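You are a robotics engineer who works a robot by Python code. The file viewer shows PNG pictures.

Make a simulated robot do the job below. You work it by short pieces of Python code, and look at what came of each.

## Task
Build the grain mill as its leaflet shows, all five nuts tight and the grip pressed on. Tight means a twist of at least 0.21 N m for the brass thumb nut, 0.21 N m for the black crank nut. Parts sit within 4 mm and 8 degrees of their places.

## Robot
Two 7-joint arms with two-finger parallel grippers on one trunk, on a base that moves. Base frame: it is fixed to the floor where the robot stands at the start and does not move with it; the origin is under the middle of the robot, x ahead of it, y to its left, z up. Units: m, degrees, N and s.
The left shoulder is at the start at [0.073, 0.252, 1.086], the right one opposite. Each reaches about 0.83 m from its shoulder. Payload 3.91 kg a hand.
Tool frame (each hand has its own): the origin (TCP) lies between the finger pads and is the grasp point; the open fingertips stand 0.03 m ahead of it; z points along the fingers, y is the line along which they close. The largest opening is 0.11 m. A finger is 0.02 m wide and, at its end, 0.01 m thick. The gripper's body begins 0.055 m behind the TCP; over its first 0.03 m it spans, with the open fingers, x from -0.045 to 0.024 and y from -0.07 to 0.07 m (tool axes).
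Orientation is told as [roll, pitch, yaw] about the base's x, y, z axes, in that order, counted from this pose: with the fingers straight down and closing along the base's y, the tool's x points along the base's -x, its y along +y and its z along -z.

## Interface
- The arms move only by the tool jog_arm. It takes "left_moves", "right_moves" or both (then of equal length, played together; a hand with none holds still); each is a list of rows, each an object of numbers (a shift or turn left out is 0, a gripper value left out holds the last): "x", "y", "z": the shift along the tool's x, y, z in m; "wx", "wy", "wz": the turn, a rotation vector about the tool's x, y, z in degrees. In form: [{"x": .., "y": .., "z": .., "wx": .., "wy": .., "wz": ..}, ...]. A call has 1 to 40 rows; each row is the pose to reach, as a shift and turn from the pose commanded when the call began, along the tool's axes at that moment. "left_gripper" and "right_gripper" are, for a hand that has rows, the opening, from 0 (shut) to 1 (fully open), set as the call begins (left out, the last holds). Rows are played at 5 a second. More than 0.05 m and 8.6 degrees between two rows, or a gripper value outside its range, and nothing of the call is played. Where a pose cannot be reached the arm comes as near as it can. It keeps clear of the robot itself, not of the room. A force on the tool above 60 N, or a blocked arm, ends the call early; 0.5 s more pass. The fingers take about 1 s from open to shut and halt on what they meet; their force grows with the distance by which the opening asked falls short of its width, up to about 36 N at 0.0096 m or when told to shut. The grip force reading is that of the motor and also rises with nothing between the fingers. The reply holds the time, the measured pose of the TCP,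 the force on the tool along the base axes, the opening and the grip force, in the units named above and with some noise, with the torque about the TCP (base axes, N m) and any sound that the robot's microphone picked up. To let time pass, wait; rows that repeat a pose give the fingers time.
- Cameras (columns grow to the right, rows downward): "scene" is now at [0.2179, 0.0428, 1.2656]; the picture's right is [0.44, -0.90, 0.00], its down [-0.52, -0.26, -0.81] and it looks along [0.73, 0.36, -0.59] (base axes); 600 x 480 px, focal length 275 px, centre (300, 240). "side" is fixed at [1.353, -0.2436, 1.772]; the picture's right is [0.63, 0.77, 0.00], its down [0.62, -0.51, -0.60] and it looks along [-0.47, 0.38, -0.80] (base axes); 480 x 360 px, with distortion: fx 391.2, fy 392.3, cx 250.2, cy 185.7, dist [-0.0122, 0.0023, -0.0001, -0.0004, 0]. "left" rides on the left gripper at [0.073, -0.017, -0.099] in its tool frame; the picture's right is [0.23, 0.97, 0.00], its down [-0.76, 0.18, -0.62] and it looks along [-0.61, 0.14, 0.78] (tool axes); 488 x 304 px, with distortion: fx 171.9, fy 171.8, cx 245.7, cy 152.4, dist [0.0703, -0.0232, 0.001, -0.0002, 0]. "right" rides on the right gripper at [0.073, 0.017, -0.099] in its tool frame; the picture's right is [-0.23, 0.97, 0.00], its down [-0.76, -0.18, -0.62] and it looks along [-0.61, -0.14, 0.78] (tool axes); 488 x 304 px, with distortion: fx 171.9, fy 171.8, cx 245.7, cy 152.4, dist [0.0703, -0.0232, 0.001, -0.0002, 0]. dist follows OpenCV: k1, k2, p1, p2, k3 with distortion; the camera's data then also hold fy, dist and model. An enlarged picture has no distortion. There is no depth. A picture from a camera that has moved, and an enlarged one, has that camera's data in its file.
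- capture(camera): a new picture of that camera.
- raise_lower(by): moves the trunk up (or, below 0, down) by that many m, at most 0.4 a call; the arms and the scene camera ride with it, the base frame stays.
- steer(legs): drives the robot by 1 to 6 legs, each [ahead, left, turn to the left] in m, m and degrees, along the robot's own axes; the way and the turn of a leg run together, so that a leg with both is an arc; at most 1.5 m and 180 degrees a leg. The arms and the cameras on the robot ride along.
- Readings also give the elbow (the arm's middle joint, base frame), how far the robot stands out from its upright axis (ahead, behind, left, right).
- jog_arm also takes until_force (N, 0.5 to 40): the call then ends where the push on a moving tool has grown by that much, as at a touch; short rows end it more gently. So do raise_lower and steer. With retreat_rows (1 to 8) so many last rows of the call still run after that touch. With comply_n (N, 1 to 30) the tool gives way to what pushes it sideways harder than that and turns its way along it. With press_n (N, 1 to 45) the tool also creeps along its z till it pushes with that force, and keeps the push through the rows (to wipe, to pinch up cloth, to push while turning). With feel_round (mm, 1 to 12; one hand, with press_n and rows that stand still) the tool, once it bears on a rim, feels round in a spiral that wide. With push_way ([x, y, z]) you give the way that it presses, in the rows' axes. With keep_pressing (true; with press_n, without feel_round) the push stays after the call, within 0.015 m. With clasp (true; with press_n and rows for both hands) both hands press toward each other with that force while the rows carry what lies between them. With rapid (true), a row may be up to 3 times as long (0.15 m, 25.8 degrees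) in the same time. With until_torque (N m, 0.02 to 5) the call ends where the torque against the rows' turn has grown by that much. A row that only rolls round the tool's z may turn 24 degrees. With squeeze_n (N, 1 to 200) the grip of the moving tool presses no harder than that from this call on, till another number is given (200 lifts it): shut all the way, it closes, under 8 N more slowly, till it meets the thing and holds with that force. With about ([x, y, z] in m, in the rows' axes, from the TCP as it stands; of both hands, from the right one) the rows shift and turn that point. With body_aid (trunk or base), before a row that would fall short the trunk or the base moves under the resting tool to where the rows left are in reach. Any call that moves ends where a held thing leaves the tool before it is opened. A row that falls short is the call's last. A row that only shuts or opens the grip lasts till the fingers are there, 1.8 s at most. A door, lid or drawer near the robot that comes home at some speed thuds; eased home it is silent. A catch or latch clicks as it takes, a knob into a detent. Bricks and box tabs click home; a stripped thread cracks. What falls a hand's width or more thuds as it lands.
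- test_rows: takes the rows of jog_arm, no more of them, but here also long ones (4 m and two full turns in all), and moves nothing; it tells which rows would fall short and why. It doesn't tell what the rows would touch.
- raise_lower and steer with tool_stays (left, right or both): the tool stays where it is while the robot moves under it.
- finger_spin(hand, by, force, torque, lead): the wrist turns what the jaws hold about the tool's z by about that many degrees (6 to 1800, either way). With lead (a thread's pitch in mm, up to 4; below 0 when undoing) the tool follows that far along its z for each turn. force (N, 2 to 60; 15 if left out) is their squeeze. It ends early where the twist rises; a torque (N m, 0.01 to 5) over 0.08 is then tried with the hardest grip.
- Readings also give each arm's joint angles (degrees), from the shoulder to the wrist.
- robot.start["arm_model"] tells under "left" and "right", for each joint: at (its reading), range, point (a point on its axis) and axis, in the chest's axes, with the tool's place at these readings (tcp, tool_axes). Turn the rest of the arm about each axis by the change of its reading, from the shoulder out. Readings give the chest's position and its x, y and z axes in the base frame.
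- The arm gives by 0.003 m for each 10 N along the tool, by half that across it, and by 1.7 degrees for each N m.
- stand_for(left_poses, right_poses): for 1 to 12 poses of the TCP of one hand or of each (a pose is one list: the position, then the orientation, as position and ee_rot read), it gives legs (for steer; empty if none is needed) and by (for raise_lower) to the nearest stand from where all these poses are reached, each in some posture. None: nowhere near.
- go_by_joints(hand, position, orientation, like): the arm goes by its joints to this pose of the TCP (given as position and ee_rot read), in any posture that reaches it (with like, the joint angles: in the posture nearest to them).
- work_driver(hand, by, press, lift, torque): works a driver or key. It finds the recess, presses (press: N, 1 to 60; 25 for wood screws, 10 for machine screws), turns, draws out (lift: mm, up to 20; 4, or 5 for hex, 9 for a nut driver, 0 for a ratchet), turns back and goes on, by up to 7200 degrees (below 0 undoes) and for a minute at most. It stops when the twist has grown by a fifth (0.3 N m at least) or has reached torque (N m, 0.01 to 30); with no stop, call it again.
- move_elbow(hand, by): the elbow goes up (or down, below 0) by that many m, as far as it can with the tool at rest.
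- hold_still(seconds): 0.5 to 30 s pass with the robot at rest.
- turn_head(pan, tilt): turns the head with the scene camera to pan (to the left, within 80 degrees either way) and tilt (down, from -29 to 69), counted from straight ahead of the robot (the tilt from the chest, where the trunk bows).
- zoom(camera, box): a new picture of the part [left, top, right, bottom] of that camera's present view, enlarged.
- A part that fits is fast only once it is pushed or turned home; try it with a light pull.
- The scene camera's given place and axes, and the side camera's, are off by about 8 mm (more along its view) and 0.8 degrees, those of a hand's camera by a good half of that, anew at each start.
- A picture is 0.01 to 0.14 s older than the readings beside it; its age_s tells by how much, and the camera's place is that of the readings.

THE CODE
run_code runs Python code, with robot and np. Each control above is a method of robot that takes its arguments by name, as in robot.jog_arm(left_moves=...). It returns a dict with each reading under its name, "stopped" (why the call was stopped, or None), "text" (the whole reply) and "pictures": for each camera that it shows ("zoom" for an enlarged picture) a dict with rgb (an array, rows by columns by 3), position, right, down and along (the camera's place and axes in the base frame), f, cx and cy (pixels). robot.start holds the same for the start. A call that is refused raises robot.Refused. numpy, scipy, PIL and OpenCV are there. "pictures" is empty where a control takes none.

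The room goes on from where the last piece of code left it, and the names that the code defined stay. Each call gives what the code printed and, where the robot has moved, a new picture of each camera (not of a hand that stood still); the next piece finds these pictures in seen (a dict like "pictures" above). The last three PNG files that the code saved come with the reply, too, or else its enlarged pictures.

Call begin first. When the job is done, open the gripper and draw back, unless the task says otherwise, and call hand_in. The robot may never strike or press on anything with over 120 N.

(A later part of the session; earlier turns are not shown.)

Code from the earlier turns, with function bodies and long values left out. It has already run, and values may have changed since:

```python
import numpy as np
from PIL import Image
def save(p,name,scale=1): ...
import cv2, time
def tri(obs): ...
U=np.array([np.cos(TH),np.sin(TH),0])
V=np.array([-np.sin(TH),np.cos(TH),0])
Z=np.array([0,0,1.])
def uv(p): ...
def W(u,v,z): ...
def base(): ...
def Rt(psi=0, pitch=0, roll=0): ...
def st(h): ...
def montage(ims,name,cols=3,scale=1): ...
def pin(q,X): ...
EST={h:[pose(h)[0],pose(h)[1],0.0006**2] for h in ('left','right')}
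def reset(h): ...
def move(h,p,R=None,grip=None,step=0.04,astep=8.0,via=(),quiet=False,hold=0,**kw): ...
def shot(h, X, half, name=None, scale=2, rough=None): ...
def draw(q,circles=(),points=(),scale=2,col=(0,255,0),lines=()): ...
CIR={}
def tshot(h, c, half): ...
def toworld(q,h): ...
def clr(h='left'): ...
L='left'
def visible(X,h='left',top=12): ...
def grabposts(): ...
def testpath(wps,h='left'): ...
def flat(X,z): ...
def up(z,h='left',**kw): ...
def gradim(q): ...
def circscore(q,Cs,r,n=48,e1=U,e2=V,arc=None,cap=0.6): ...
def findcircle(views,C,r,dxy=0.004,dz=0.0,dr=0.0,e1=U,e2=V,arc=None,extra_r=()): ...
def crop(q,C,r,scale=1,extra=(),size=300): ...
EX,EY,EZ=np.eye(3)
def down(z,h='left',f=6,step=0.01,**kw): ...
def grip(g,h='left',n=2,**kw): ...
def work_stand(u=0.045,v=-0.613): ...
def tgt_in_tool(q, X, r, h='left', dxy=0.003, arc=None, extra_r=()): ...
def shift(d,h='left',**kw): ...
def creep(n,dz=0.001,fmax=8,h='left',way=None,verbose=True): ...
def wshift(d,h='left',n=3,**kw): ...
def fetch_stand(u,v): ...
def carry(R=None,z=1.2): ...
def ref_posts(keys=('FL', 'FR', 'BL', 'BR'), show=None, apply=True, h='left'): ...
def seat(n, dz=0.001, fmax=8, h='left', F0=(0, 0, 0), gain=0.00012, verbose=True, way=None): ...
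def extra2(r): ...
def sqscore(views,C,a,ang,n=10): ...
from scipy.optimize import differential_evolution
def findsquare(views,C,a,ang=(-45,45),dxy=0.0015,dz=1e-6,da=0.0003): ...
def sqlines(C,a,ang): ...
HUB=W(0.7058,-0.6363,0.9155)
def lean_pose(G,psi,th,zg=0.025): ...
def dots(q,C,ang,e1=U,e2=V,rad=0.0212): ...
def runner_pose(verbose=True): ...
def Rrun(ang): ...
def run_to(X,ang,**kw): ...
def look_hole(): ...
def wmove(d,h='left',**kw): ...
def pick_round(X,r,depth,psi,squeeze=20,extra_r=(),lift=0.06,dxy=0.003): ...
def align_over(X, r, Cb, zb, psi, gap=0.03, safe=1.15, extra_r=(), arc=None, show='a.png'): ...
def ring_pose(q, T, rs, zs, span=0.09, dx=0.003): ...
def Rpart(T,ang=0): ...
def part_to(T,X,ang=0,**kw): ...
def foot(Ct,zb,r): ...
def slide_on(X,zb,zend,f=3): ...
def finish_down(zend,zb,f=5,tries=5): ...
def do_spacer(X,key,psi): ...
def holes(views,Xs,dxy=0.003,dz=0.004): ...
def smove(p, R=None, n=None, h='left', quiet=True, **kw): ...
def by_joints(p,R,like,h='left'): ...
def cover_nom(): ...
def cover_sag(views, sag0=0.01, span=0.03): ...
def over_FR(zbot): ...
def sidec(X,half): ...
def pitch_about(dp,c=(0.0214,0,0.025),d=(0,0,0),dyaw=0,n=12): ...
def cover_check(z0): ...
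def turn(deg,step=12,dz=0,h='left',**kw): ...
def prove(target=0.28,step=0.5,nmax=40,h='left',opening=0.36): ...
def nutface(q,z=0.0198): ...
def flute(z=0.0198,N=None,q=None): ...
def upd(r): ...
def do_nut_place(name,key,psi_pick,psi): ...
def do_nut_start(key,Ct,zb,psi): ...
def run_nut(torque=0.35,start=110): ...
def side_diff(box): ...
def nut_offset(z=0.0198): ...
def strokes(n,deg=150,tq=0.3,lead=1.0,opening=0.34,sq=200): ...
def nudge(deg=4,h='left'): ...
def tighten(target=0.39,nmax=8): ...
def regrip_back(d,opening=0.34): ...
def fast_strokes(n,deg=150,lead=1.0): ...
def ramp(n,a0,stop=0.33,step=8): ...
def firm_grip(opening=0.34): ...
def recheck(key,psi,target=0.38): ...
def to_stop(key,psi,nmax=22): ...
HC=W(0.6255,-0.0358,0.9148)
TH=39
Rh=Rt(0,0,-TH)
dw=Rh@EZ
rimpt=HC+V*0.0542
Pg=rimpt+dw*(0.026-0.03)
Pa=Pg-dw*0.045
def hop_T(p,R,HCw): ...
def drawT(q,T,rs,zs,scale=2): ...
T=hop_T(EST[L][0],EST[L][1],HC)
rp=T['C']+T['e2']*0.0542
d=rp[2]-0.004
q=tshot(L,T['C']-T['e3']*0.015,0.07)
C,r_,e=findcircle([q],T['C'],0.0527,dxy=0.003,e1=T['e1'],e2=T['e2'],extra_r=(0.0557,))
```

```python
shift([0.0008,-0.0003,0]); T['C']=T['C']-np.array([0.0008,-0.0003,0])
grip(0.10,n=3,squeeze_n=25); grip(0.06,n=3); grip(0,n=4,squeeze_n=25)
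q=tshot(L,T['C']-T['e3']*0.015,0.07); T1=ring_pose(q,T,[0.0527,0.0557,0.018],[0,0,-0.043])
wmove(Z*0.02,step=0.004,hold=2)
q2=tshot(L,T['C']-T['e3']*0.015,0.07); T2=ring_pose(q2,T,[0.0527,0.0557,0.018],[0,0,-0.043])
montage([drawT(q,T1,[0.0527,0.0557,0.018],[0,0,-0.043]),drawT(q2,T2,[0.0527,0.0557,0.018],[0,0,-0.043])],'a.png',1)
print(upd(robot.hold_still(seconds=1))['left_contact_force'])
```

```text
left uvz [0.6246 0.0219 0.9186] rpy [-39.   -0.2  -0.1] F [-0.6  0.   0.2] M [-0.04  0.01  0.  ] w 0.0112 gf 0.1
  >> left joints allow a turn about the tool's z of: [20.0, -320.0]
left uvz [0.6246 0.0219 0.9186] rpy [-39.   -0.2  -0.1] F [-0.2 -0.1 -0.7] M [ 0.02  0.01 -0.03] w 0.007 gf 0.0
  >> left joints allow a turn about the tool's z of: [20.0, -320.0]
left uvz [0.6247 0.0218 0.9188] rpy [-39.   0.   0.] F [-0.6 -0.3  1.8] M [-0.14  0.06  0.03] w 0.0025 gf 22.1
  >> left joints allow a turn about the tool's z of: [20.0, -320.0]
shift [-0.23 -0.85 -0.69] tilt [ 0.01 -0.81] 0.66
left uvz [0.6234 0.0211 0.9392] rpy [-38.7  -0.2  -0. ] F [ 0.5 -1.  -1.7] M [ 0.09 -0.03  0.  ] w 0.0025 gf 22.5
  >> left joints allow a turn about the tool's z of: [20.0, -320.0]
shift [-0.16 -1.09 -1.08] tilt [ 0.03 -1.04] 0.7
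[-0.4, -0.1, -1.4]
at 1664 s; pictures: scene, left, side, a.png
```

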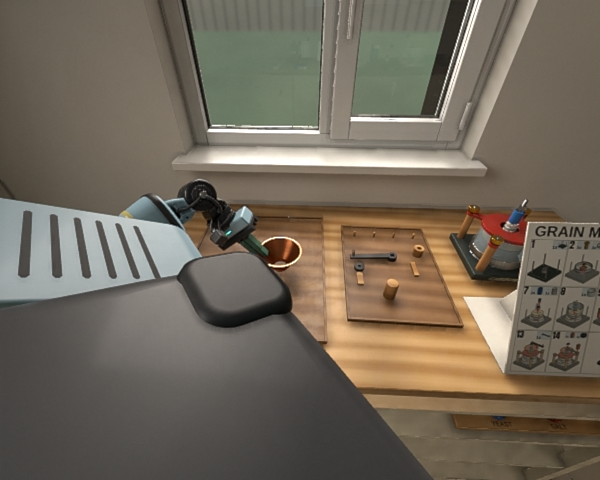

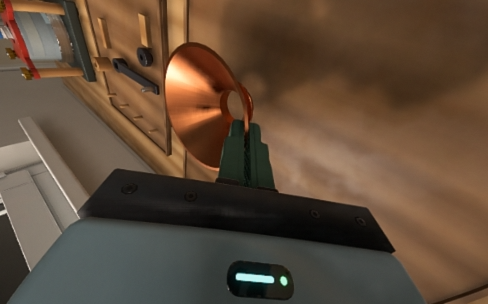

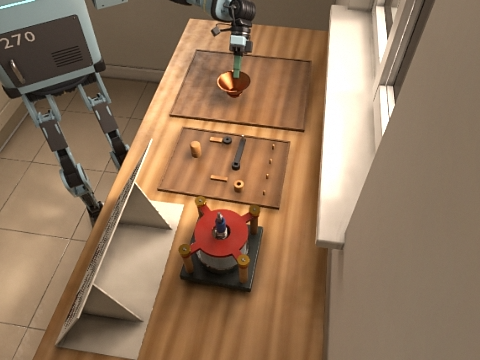

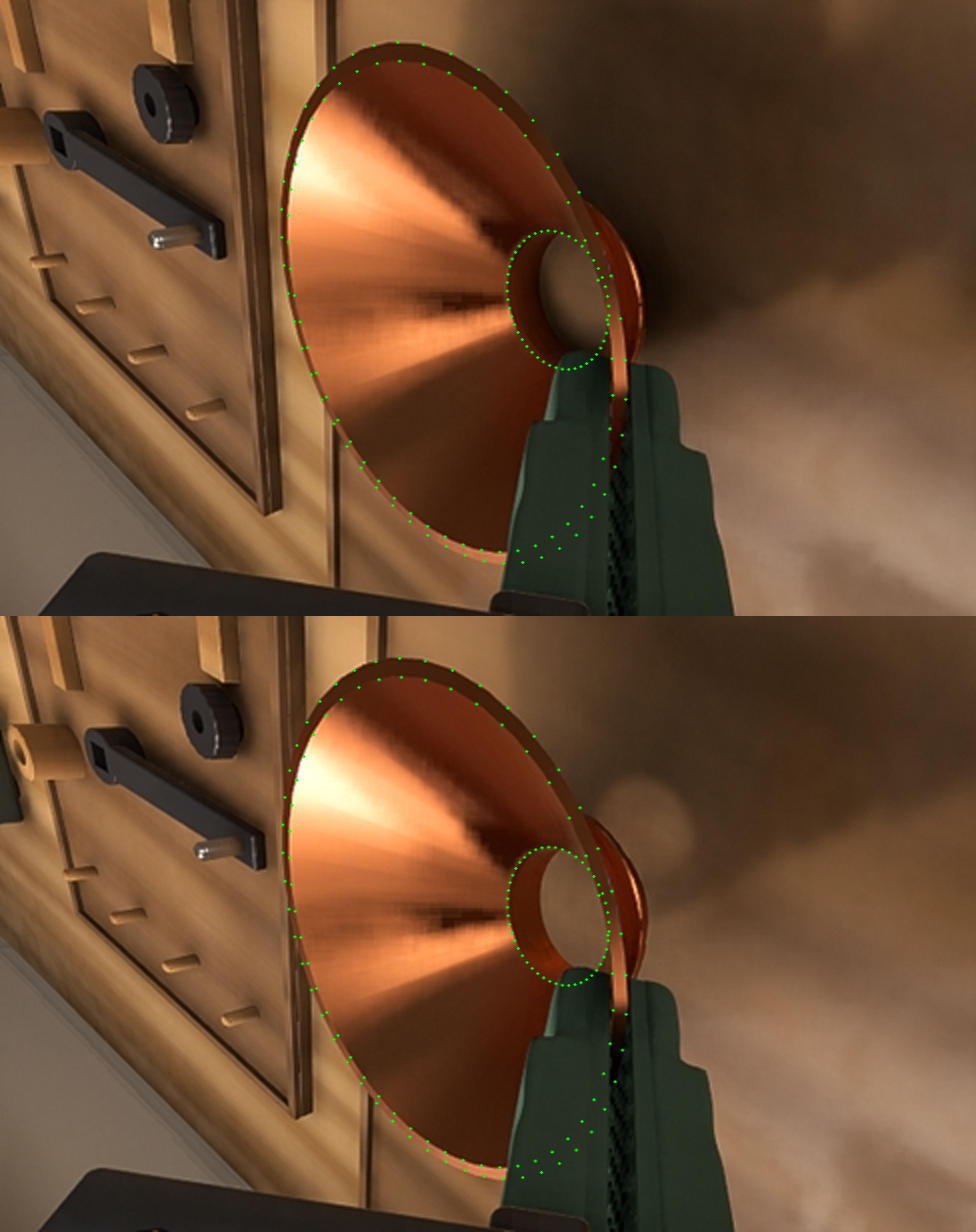

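```python
Th=T2
up(1.21,step=0.025); clr()
(bu,bv),_=base(); R_=Rpart(Th,0)
move(L,W(bu+0.66,bv+0.07,1.21),R_,quiet=True,step=0.02); clr()
work_stand(); clr(); st(L)
q=tshot(L,Th['C']-Th['e3']*0.015,0.07); Th=ring_pose(q,Th,[0.0527,0.0557,0.018],[0,0,-0.043])
```

```text
q [ -10.   74.   70.  101.  -73.  101. -121.] elbow [0.446 0.288 1.155] upper 0.659 fore 0.697 chest z 1.2206
  q [ -10.   77.   67.   97.  -72.   99. -122.] elbow [0.453 0.283 1.168] upper 0.659 fore 0.69 chest z 1.2206
steer None (array([ 0.05  , -0.6149]), -10.2)
  q [ -10.   77.   67.   97.  -72.   99. -122.] elbow [ 0.521 -0.274  1.168] upper 0.19 fore 0.222 chest z 1.2211
left uvz [ 0.7071 -0.546   1.2097] rpy [-38.9   1.2  -0.2] F [-0.5  1.  -0.7] M [ 0.06 -0.    0.01] w 0.0025 gf 21.8
shift [-0.09  0.28  0.28] tilt [ 0.11 -0.02] 0.71
at 1672 s; pictures: scene, right, left, side, 1760_zoom.png
```

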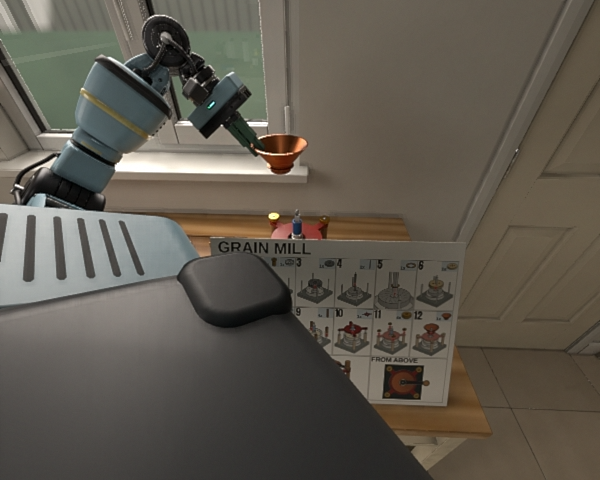

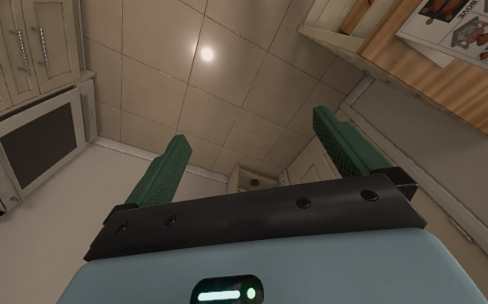

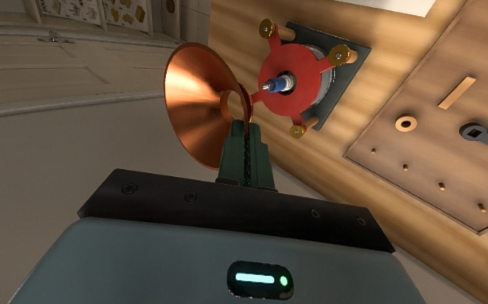

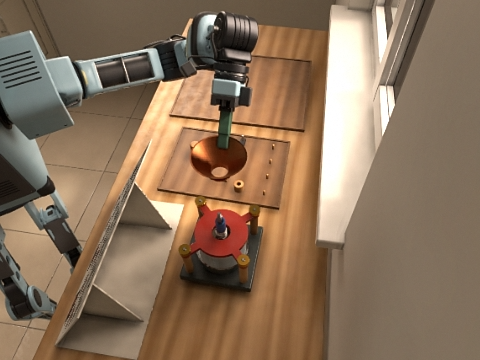

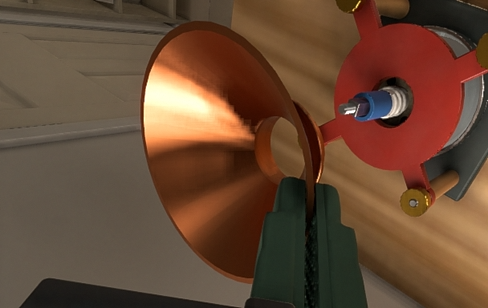

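```python
r=upd(robot.move_elbow(hand='left',by=0.05)); reset(L); clr()
part_to(Th,flat(HUB,1.19),0,quiet=True,step=0.02); part_to(Th,flat(HUB,1.128),0,quiet=True,step=0.015,hold=2); clr()
def hop_check(show=True):
    p,R=EST[L][:2]
    q=tshot(L,R.T@(flat(HUB,0.9695)-p),0.07); qw=toworld(q,L)
    C,r_,e=findcircle([qw],flat(HUB,0.9695),0.0225,dxy=0.003,extra_r=(0.0638,)); 
    Cn=p+R@(Th['C']-Th['e3']*0.0568); print('hole (hand cam)',uv(C),e,'neck',uv(Cn))
    s=sidec(flat(HUB,(Cn[2]+1.0)/2+0.02),0.09); Cr=p+R@Th['C']
    Cs,r_,e=findcircle([s],Cr,0.0527,dxy=0.003,extra_r=(0.0557,)); print('rim (side cam)',uv(Cs),e,'by hand',uv(Cr))
    if show: montage([draw(qw,[(C,0.0225),(C,0.0638)]),draw(s,[(Cs,0.0557),(Cn,0.021)])],'a.png',1)
    return C,Cn
C,Cn=hop_check()
```

```text
q [ -21.   78.   74.   97.  -70.   96. -124.] elbow [ 0.516 -0.266  1.179] upper 0.198 fore 0.229 chest z 1.2228
  q [ -24.   75.   63.  103.  -72.   82. -126.] elbow [ 0.507 -0.259  1.161] upper 0.2 fore 0.199 chest z 1.2228
hole (hand cam) [ 0.7059 -0.6334  0.9695] 0.71 neck [ 0.7061 -0.6362  1.0704]
rim (side cam) [ 0.7077 -0.6382  1.1272] 0.75 by hand [ 0.7062 -0.6362  1.1272]
at 1676 s; pictures: scene, left, side, a.png
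```

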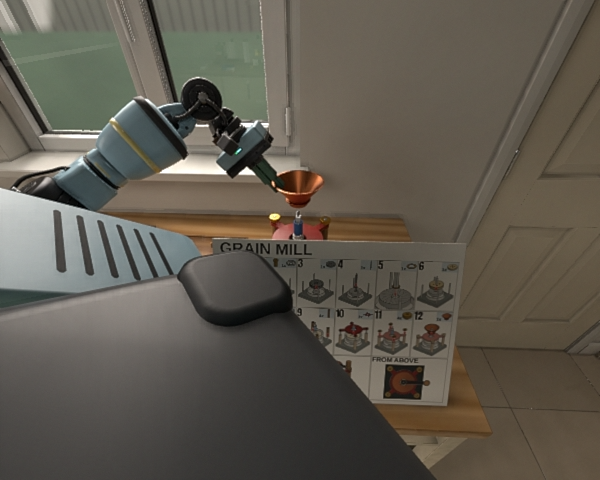

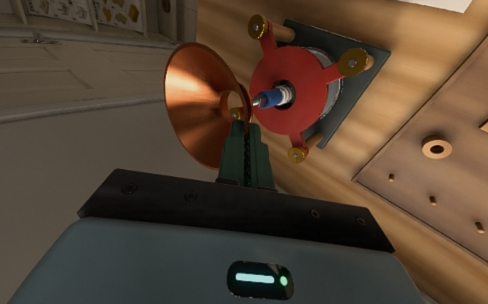

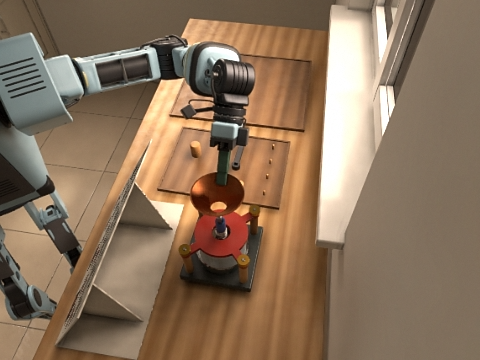

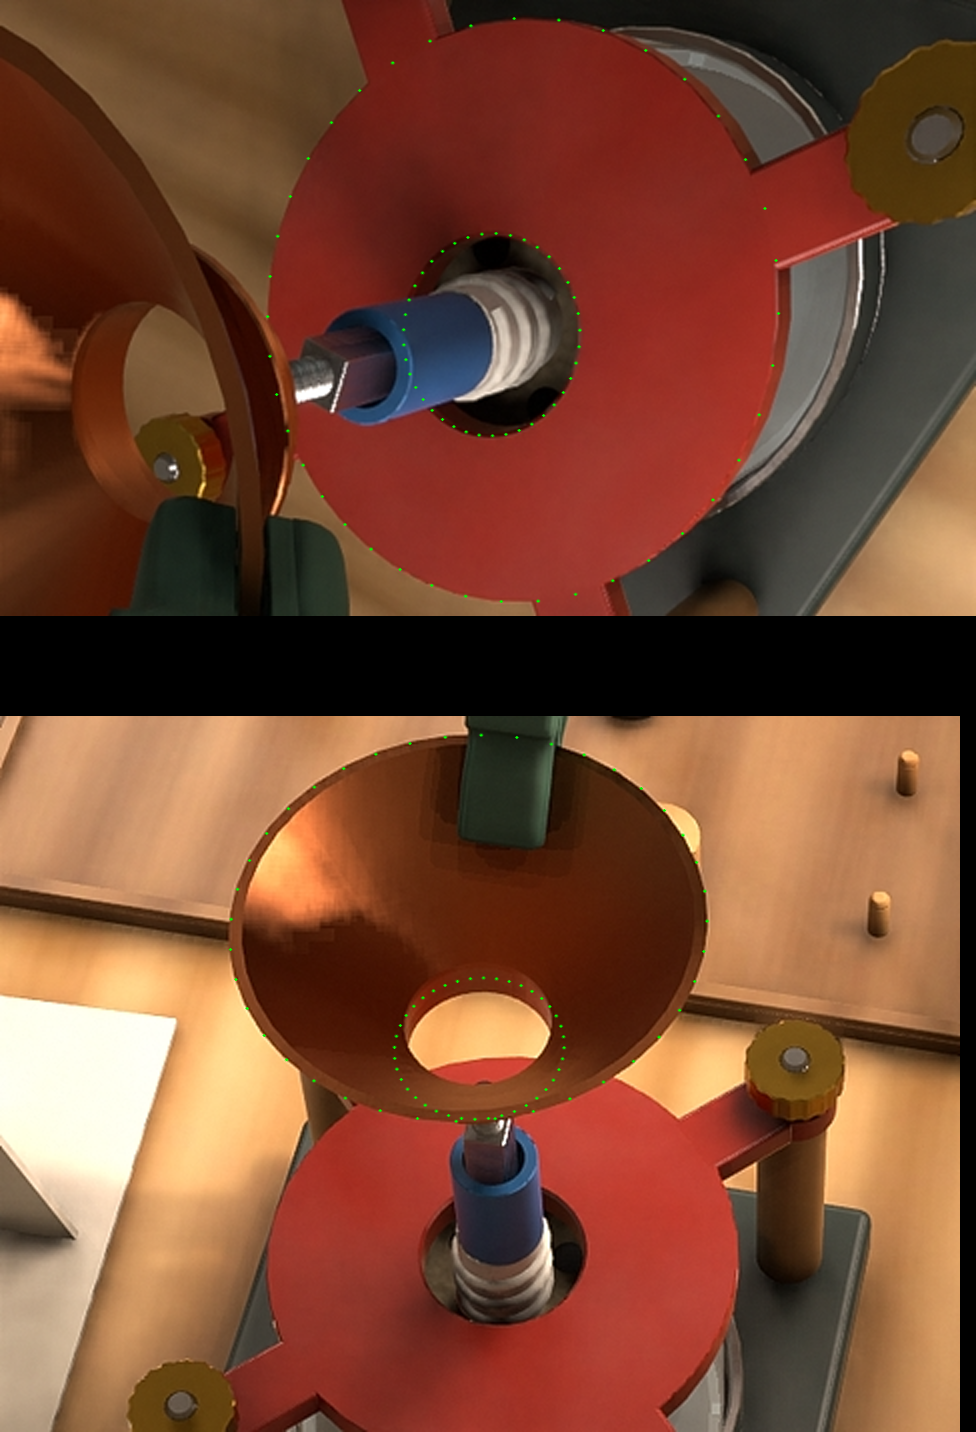

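```python
wshift(W(-0.0005,0.0022,0))
r=wmove(-Z*0.085,step=0.006,until_force=3,quiet=True,hold=2); st(L); clr()
C,Cn=hop_check()
```

```text
left uvz [ 0.7059 -0.5775  1.0461] rpy [-39.2   1.1  -0.3] F [ 0.  -0.1 -0.9] M [0.07 0.   0.01] w 0.0026 gf 22.4
  q [ -29.   70.   55.  104.  -75.   72. -133.] elbow [ 0.491 -0.247  1.143] upper 0.207 fore 0.176 chest z 1.223
hole (hand cam) [ 0.7052 -0.634   0.9695] 0.39 neck [ 0.7055 -0.6343  0.9853]
rim (side cam) [ 0.7069 -0.635   1.0421] 0.74 by hand [ 0.7056 -0.6343  1.0421]
at 1681 s; pictures: scene, left, side, a.png
```

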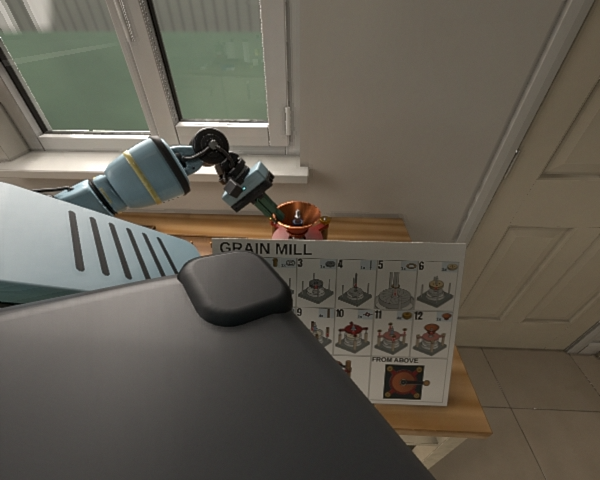

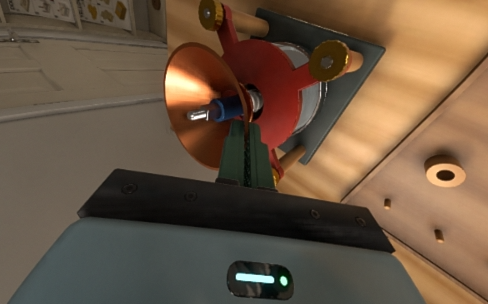

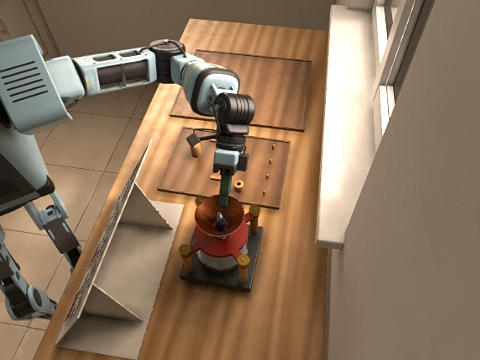

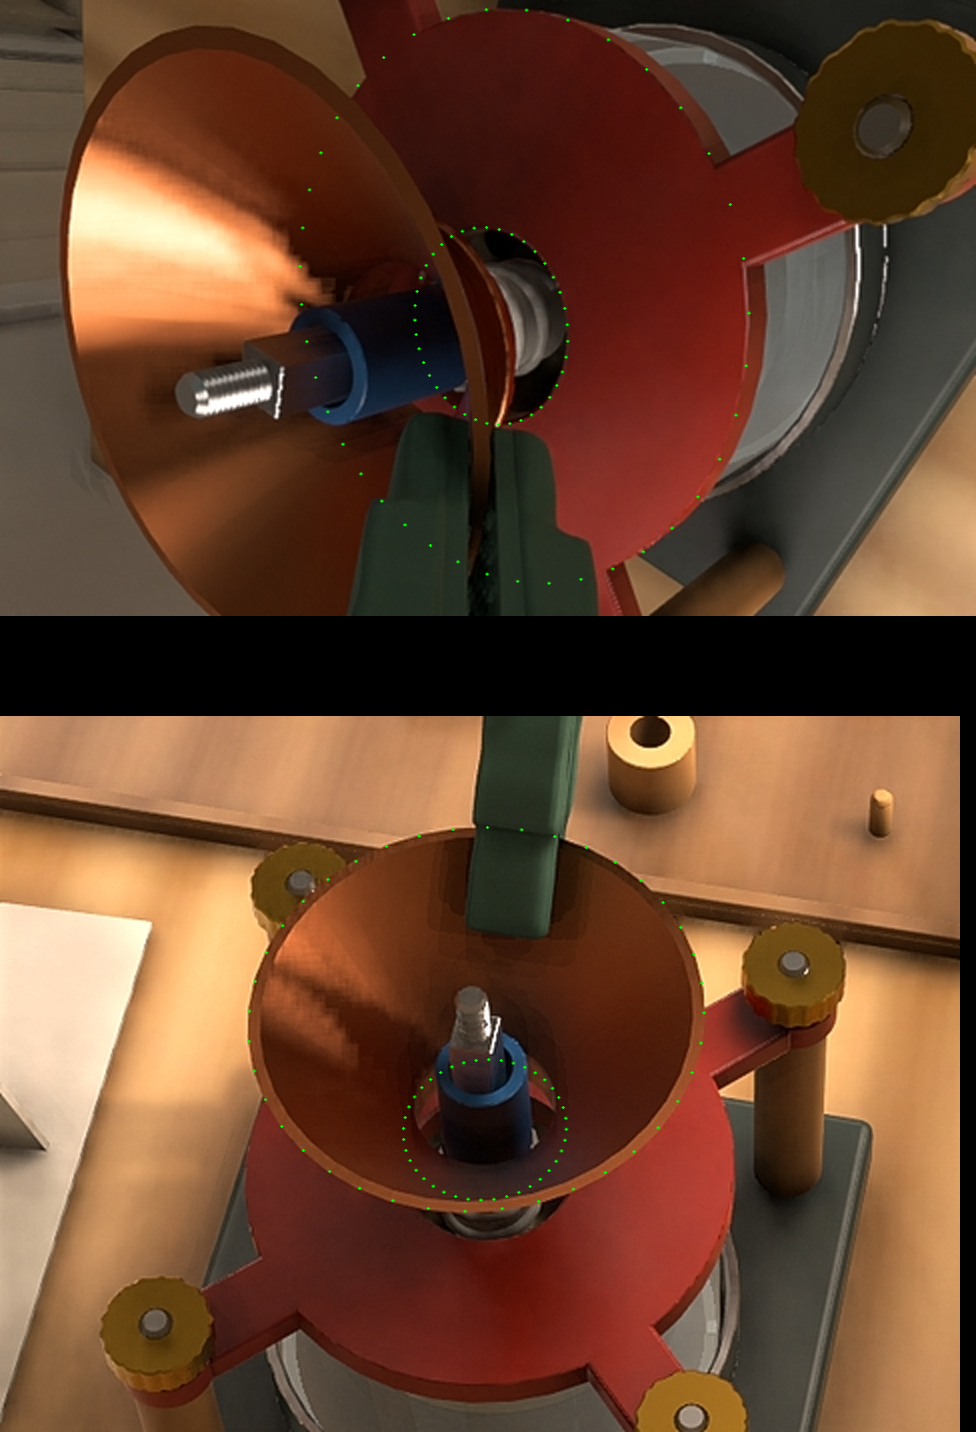

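```python
wshift(W(-0.0006,-0.0002,0))
r=wmove(-Z*0.030,step=0.0015,until_force=3,quiet=True); st(L)
p,R=EST[L][:2]; print('neck bottom',uv(p+R@(Th['C']-Th['e3']*0.0568)),'rim',uv(p+R@Th['C']))
```

```text
STOPPED: stopped in row 21 (left hand): the force on the tool changed by as much as was asked; the commanded pose now lies on the row's line, as far along as the tool got
left uvz [ 0.7057 -0.5762  1.0184] rpy [-39.4   0.9  -0.1] F [0.1 0.  0. ] M [-0.05 -0.05  0.01] w 0.0026 gf 22.8
neck bottom [ 0.705  -0.6339  0.9577] rim [ 0.7049 -0.6336  1.0145]
at 1687 s; pictures: scene, left, side
```

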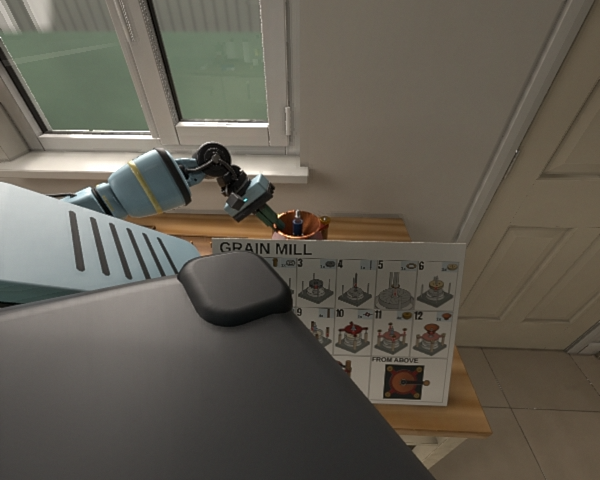

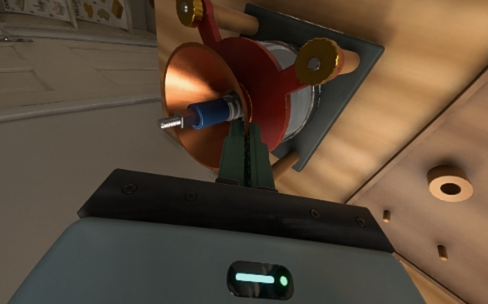

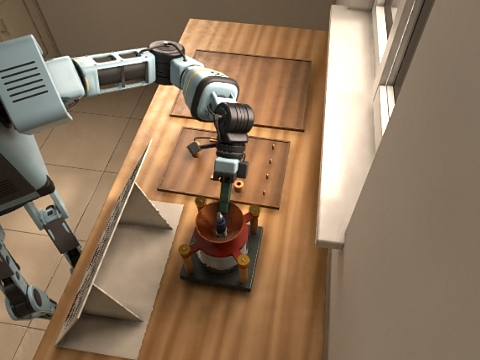

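```python
seat(3,dz=0.0005,fmax=5)
wshift(Z*0.0008,free=False)
grip(0.06,n=2); grip(0.18,n=3)
p,R=EST[L][:2]; q=tshot(L,Th['C']-Th['e3']*0.015,0.07); Tn=ring_pose(q,Th,[0.0527,0.0557,0.018],[0,0,-0.043])
r=move(L,p-R@EZ*0.055,step=0.008,until_force=3,quiet=True,hold=1); st(L)
up(1.12,step=0.02); clr()
s=sidec(flat(HUB,1.0),0.09); Cs,r_,e=findcircle([s],flat(HUB,1.0155),0.0527,dxy=0.003,extra_r=(0.0557,)); print('rim (side cam)',uv(Cs),e)
montage([draw(s,[(Cs,0.0557)])],'a.png',1)
```

```text
cmd [ 0.7057 -0.5762  1.0179] meas [ 0.7058 -0.5761  1.0183] F [0.6 0.5 3.1] M [-0.07 -0.06  0.02] 0.0026
  cmd [ 0.7057 -0.5762  1.0174] meas [ 0.7057 -0.5761  1.0183] F [0.6 0.8 3.2] M [-0.07 -0.03  0.01] 0.0026
  cmd [ 0.7057 -0.5761  1.0169] meas [ 0.7057 -0.5761  1.0183] F [ 0.7 -0.5  2. ] M [-0.05 -0.09  0.07] 0.0026
left uvz [ 0.7062 -0.5765  1.0174] rpy [-39.    0.9  -0. ] F [0.1 0.1 0.3] M [0.06 0.   0.02] w 0.0072 gf 0.1
  >> left joints allow a turn about the tool's z of: [40.0, -310.0]
left uvz [ 0.7061 -0.5765  1.0176] rpy [-39.    0.9  -0.1] F [-0.2 -0.6 -0.1] M [-0.05 -0.02  0.02] w 0.0191 gf 0.0
  >> left joints allow a turn about the tool's z of: [40.0, -310.0]
shift [-0.05 -0.28  1.66] tilt [-0.26 -0.47] 0.59
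left uvz [ 0.706  -0.5414  1.0624] rpy [-39.    0.9  -0.1] F [0.4 0.  0. ] M [ 0.01  0.   -0.03] w 0.0191 gf 0.1
  q [ -26.   70.   68.  102.  -73.   86. -130.] elbow [ 0.49  -0.246  1.143] upper 0.208 fore 0.209 chest z 1.223
rim (side cam) [ 0.706  -0.6359  1.0155] 0.82
at 1695 s; pictures: scene, left, side, a.png
```

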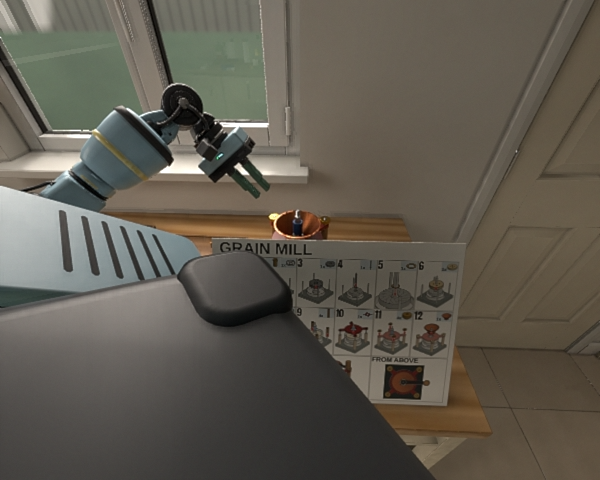

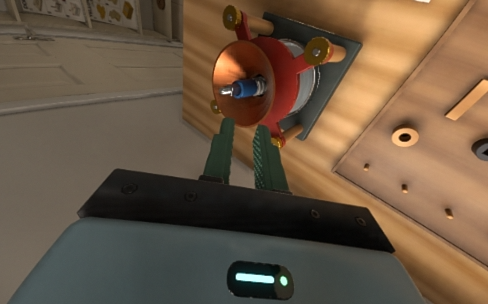

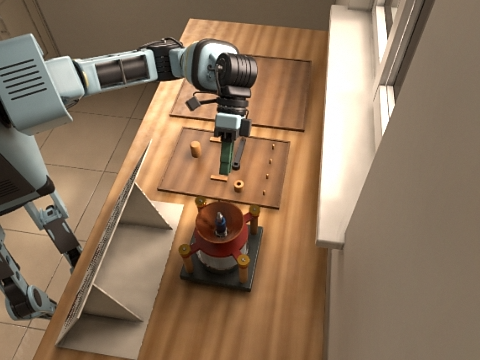

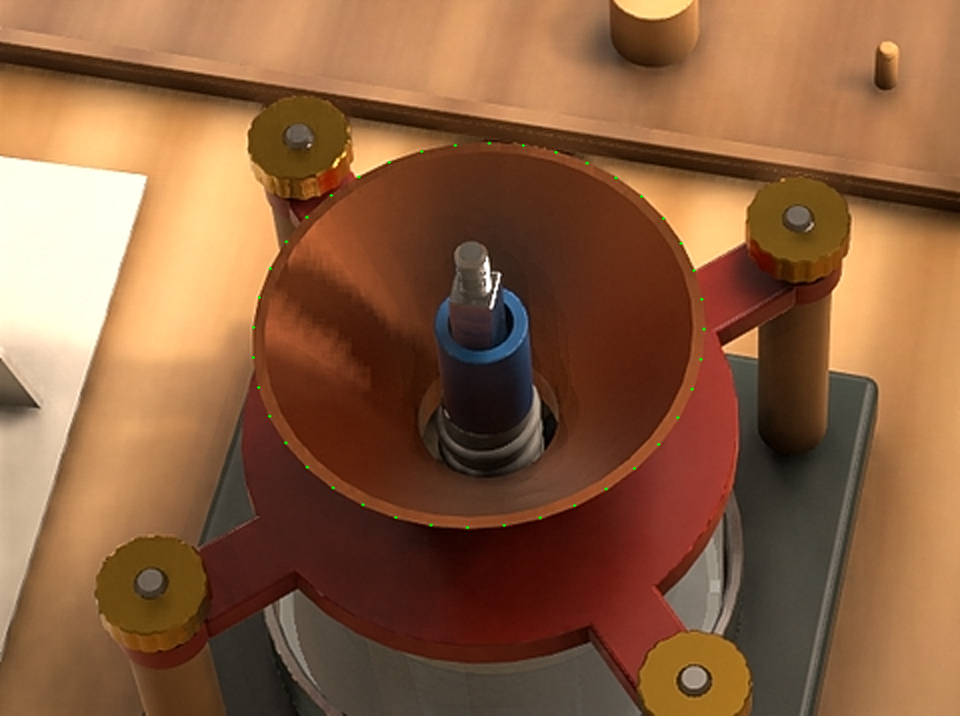

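```python
move(L,W(0.70,-0.47,1.17),Rt(0),quiet=True,grip=0.4); clr()
z1=robot.zoom(camera='scene',box=[370,345,450,409])['pictures']['zoom']
z2=robot.zoom(camera='scene',box=[300,340,385,408])['pictures']['zoom']
montage([z1,z2],'a.png',2)
import glob; print([f for f in glob.glob('*.png') if not f[0].isdigit()])
```

```text
q [ -60.   82.  104.  101.  -87.  116. -125.] elbow [ 0.519 -0.263  1.219] upper 0.208 fore 0.236 chest z 1.223
['a.png', 'c.png', 'b.png']
at 1697 s; pictures: scene, left, side, a.png
```

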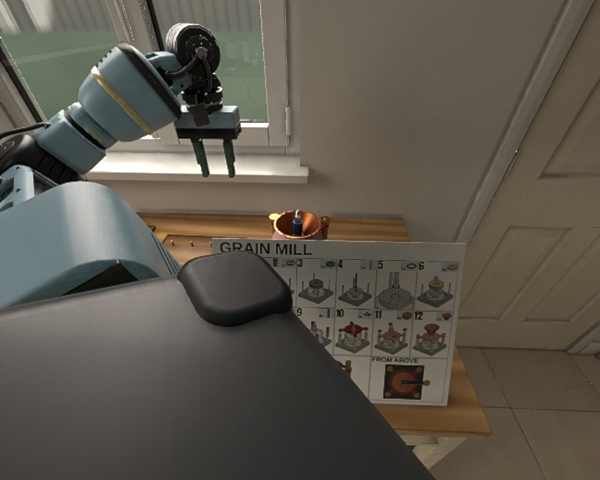

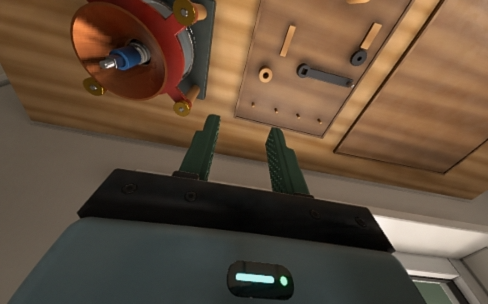

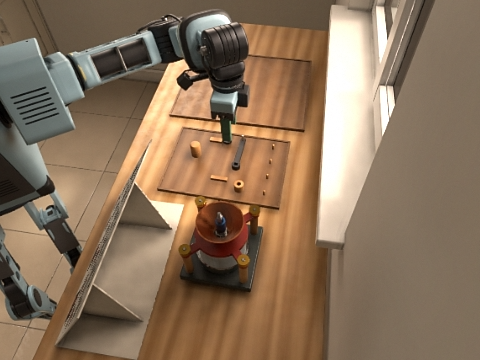

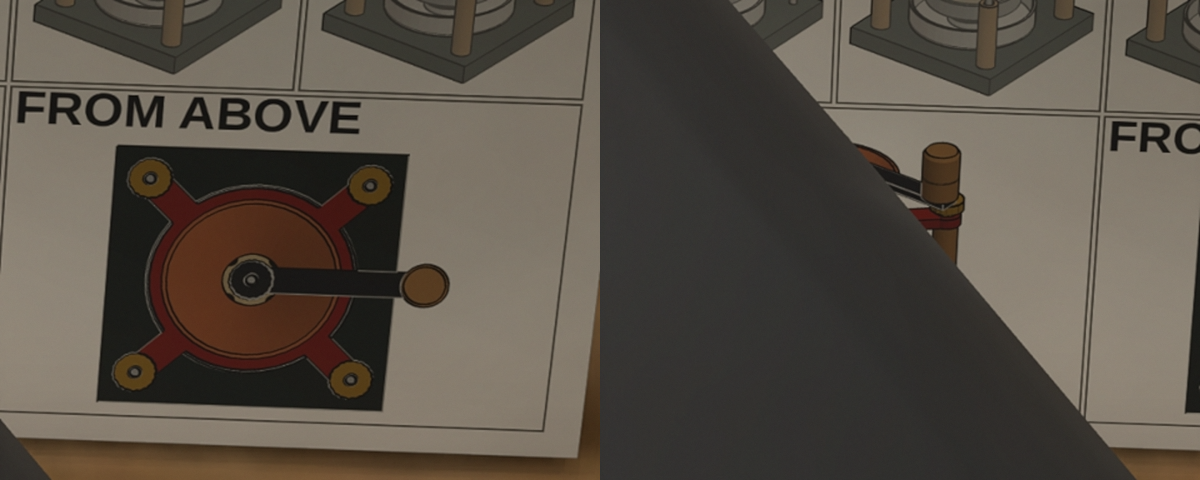

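```python
CH=CIR['crank'][0].copy(); CV=[]
print(testpath([(W(0.69,-0.36,1.10),Rt(90)),(W(0.69,-0.30,0.95),Rt(90))]))
move(L,W(0.69,-0.36,1.12),Rt(0),quiet=True); 
move(L,W(0.69,-0.30,0.98),Rt(0),quiet=True,hold=2,step=0.03); clr(); CV.append(shot(L,W(0.687,-0.295,0.87),0.05))
move(L,W(0.69,-0.31,0.97),Rt(90),quiet=True,hold=2); clr(); CV.append(shot(L,W(0.687,-0.325,0.87),0.04))
CV.append(sidec(W(0.687,-0.295,0.87),0.06))
montage([draw(c) for c in CV[:2]],'a.png',1); save(CV[2],'b.png',2)
```

```text
every row is in reach
  q [ -52.   55.   76.   99. -100.   94. -153.] elbow [ 0.402 -0.188  1.15 ] upper 0.248 fore 0.256 chest z 1.2203
  q [ -44.   54.   72.  100. -105.   98.  -62.] elbow [ 0.404 -0.195  1.126] upper 0.243 fore 0.245 chest z 1.2203
at 1703 s; pictures: scene, left, side, a.png, b.png
```

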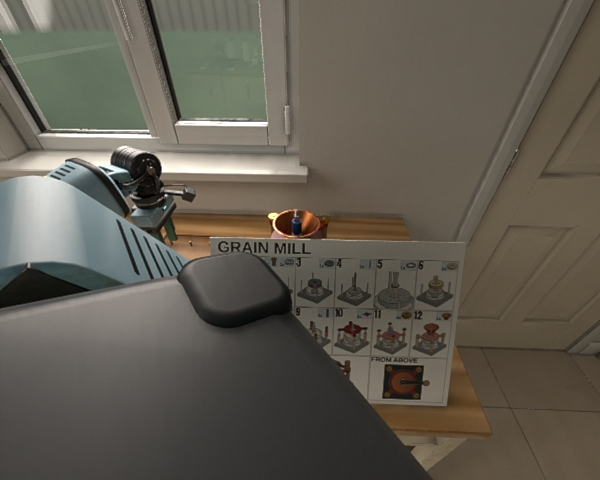

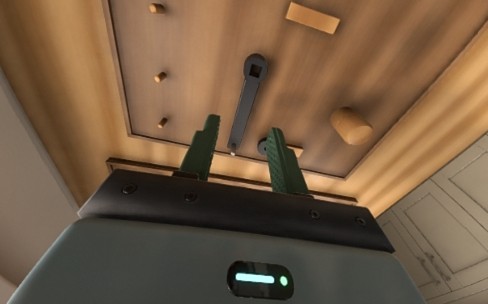

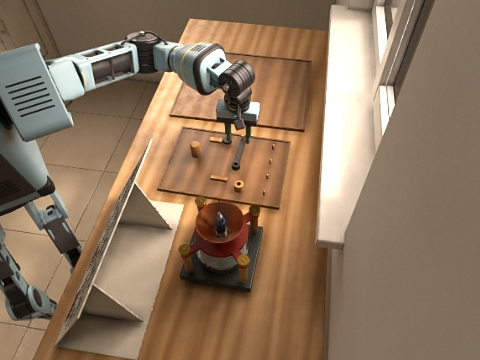

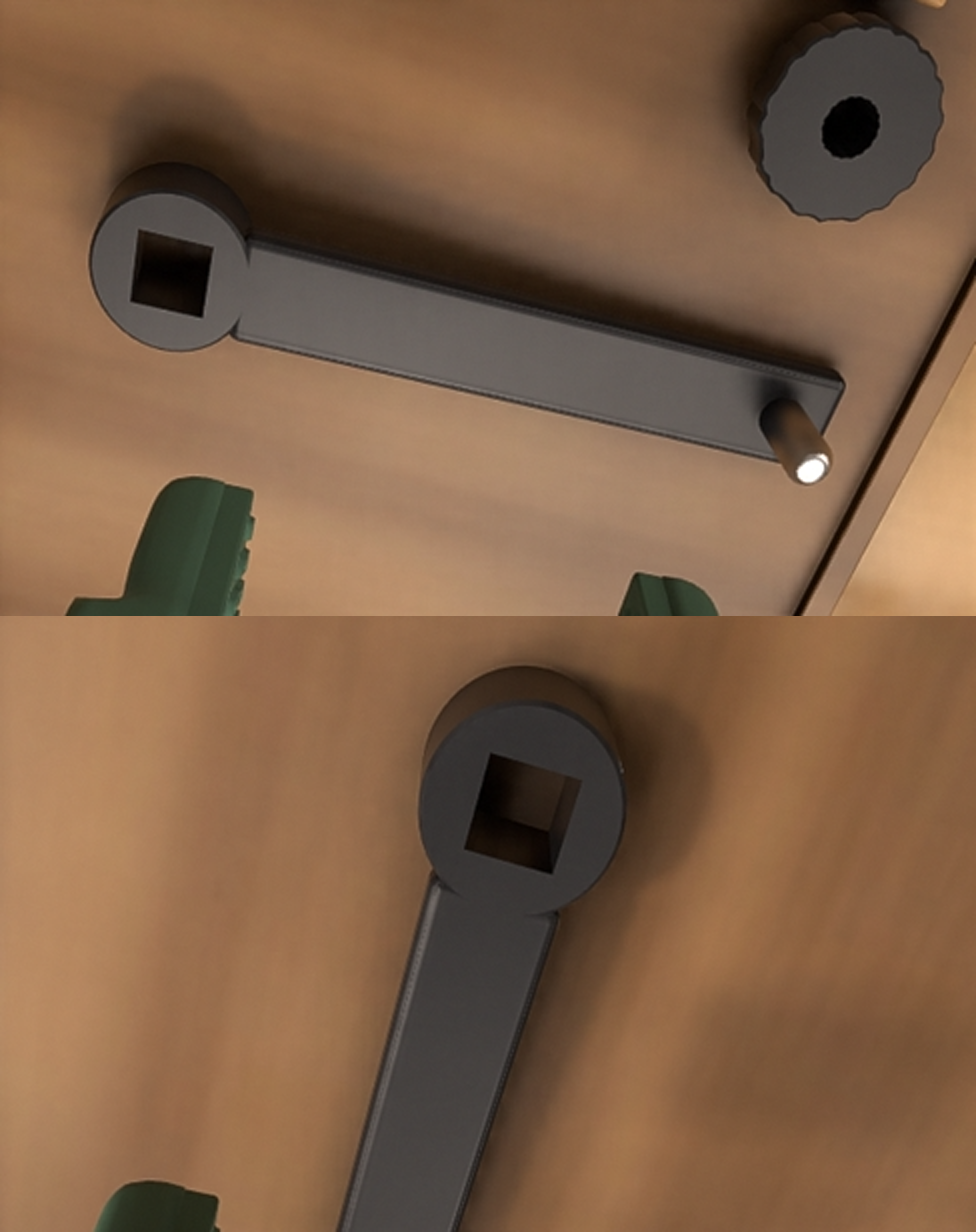

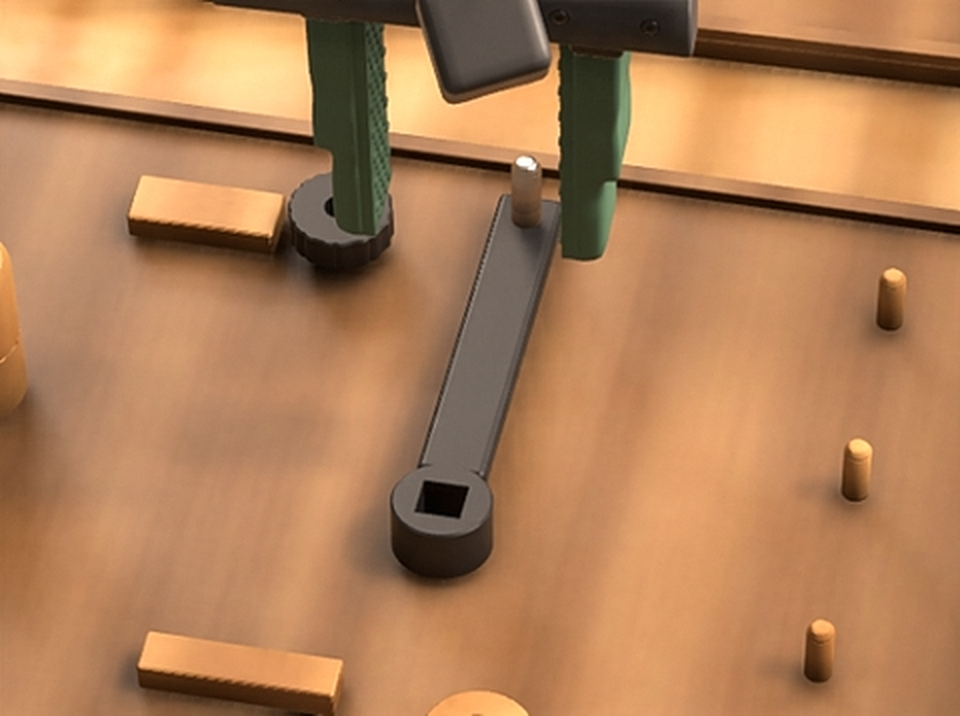

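```python
def t2(*obs): 
    X,e=tri([(CV[i],(x+0.5)/2-0.5,(y+0.5)/2-0.5) for i,x,y in obs]); return X,e
pts={'mm':t2((0,138,230),(1,581,164),(2,415,513)),'mp':t2((0,213,247),(1,553,258),(2,421,480)),'pp':t2((0,204,317),(1,465,233),(2,469,486)),'pm':t2((0,131,302),(1,491,138),(2,461,519)),
 'pin':t2((0,812,468),(2,526,162)),'far':t2((0,843,383),(2,502,195))}
for k,(X,e) in pts.items(): print(k,uv(X),e)
```

```text
mm [ 0.68   -0.3513  0.8748] [0.0005, 0.001, 0.0007]
mp [ 0.6798 -0.3396  0.874 ] [0.0006, 0.0009, 0.0004]
pp [ 0.6917 -0.3397  0.8738] [0.0006, 0.0011, 0.0008]
pm [ 0.6916 -0.3514  0.8748] [0.0005, 0.0011, 0.0008]
pin [ 0.689  -0.2351  0.8846] [0.0001, 0.0001]
far [ 0.6809 -0.2276  0.8631] [0.0001, 0.0001]
at 1703 s; pictures: none, as the robot has not moved
```

```python
Ck=W(0.6858,-0.3455,0.8744); Rc=Rt(88.3,5.5); print(uv(Rc@EZ),uv(Rc@EX))
def sq_tool(q,C,a=0.0059,ang=(-8,8),dxy=0.002,rhub=0.01225):
    # square hole + hub circle in the tool's xy plane at height C[2]
    gx,gy=gradim(q)
    def sc(x):
        c=np.array([C[0]+x[0],C[1]+x[1],C[2]+x[3]]); P_=[];T_=[]
        for k in range(4):
            t=np.radians(x[2]+90*k); d=np.cos(t)*EX+np.sin(t)*EY; e=-np.sin(t)*EX+np.cos(t)*EY
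            X=c+a*d+np.linspace(-0.85,0.85,10)[:,None]*a*e; p=pin(q,X)[0]; T=p[-1]-p[0]; T/=np.linalg.norm(T); P_.append(p); T_.append(np.tile(T,(10,1)))
        p=np.concatenate(P_).astype(np.float32);T=np.concatenate(T_)
        a_=cv2.remap(gx,p[None,:,0],p[None,:,1],cv2.INTER_LINEAR)[0]; b_=cv2.remap(gy,p[None,:,0],p[None,:,1],cv2.INTER_LINEAR)[0]
        gn=np.linalg.norm(a_*T[:,1,None]-b_*T[:,0,None],axis=-1); gt=np.linalg.norm(a_*T[:,0,None]+b_*T[:,1,None],axis=-1)
        s=np.tanh(np.maximum(gn-gt,0)/0.9).mean()
        return -(s+(0.5*circscore(q,c[None],rhub,e1=EX,e2=EY)[0] if rhub else 0))
    s=differential_evolution(sc,[(-dxy,dxy),(-dxy,dxy),ang,(-1e-6,1e-6)],seed=1,popsize=20,maxiter=60,tol=1e-3,polish=False); x=s.x
    return np.array([C[0]+x[0],C[1]+x[1],C[2]+x[3]]),x[2],round(-s.fun,2)
def draw_sq(q,c,ang,a=0.0059,im=None,scale=2,col=(0,255,0)):
    if im is None: im=cv2.resize(np.asarray(q['rgb']).astype(np.uint8),None,fx=scale,fy=scale,interpolation=cv2.INTER_CUBIC)
    for k in range(4):
        t=np.radians(ang+90*k); d=np.cos(t)*EX+np.sin(t)*EY; e=-np.sin(t)*EX+np.cos(t)*EY
        for x in pin(q,c+a*d+np.linspace(-1,1,6)[:,None]*a*e)[0]: cv2.circle(im,tuple(int(a) for a in ((x+0.5)*scale-0.5)*16),18,col,-1,cv2.LINE_AA,4)
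    return im
move(L,Ck-Rc@EZ*0.06,Rc,quiet=True,grip=0.36,step=0.02)
move(L,Ck-Rc@EZ*0.038,Rc,quiet=True,step=0.01,until_force=3,hold=2); clr()
p,R=EST[L][:2]; q=tshot(L,[0,0,0.038],0.025); c,an,e=sq_tool(q,R.T@(Ck-p),dxy=0.003); print(c*1000,an,e)
Image.fromarray(draw_sq(q,c,an)).save('a.png')
```

```text
[-0.0028 -0.0958 -0.9954] [-0.0295 -0.995   0.0958]
  q [ -38.   53.   60.   98. -105.   89.  -64.] elbow [ 0.403 -0.203  1.103] upper 0.24 fore 0.231 chest z 1.2238
[ 0.5732  0.4856 38.0617] -0.3032341862535546 1.18
at 1706 s; pictures: scene, left, side, a.png
```

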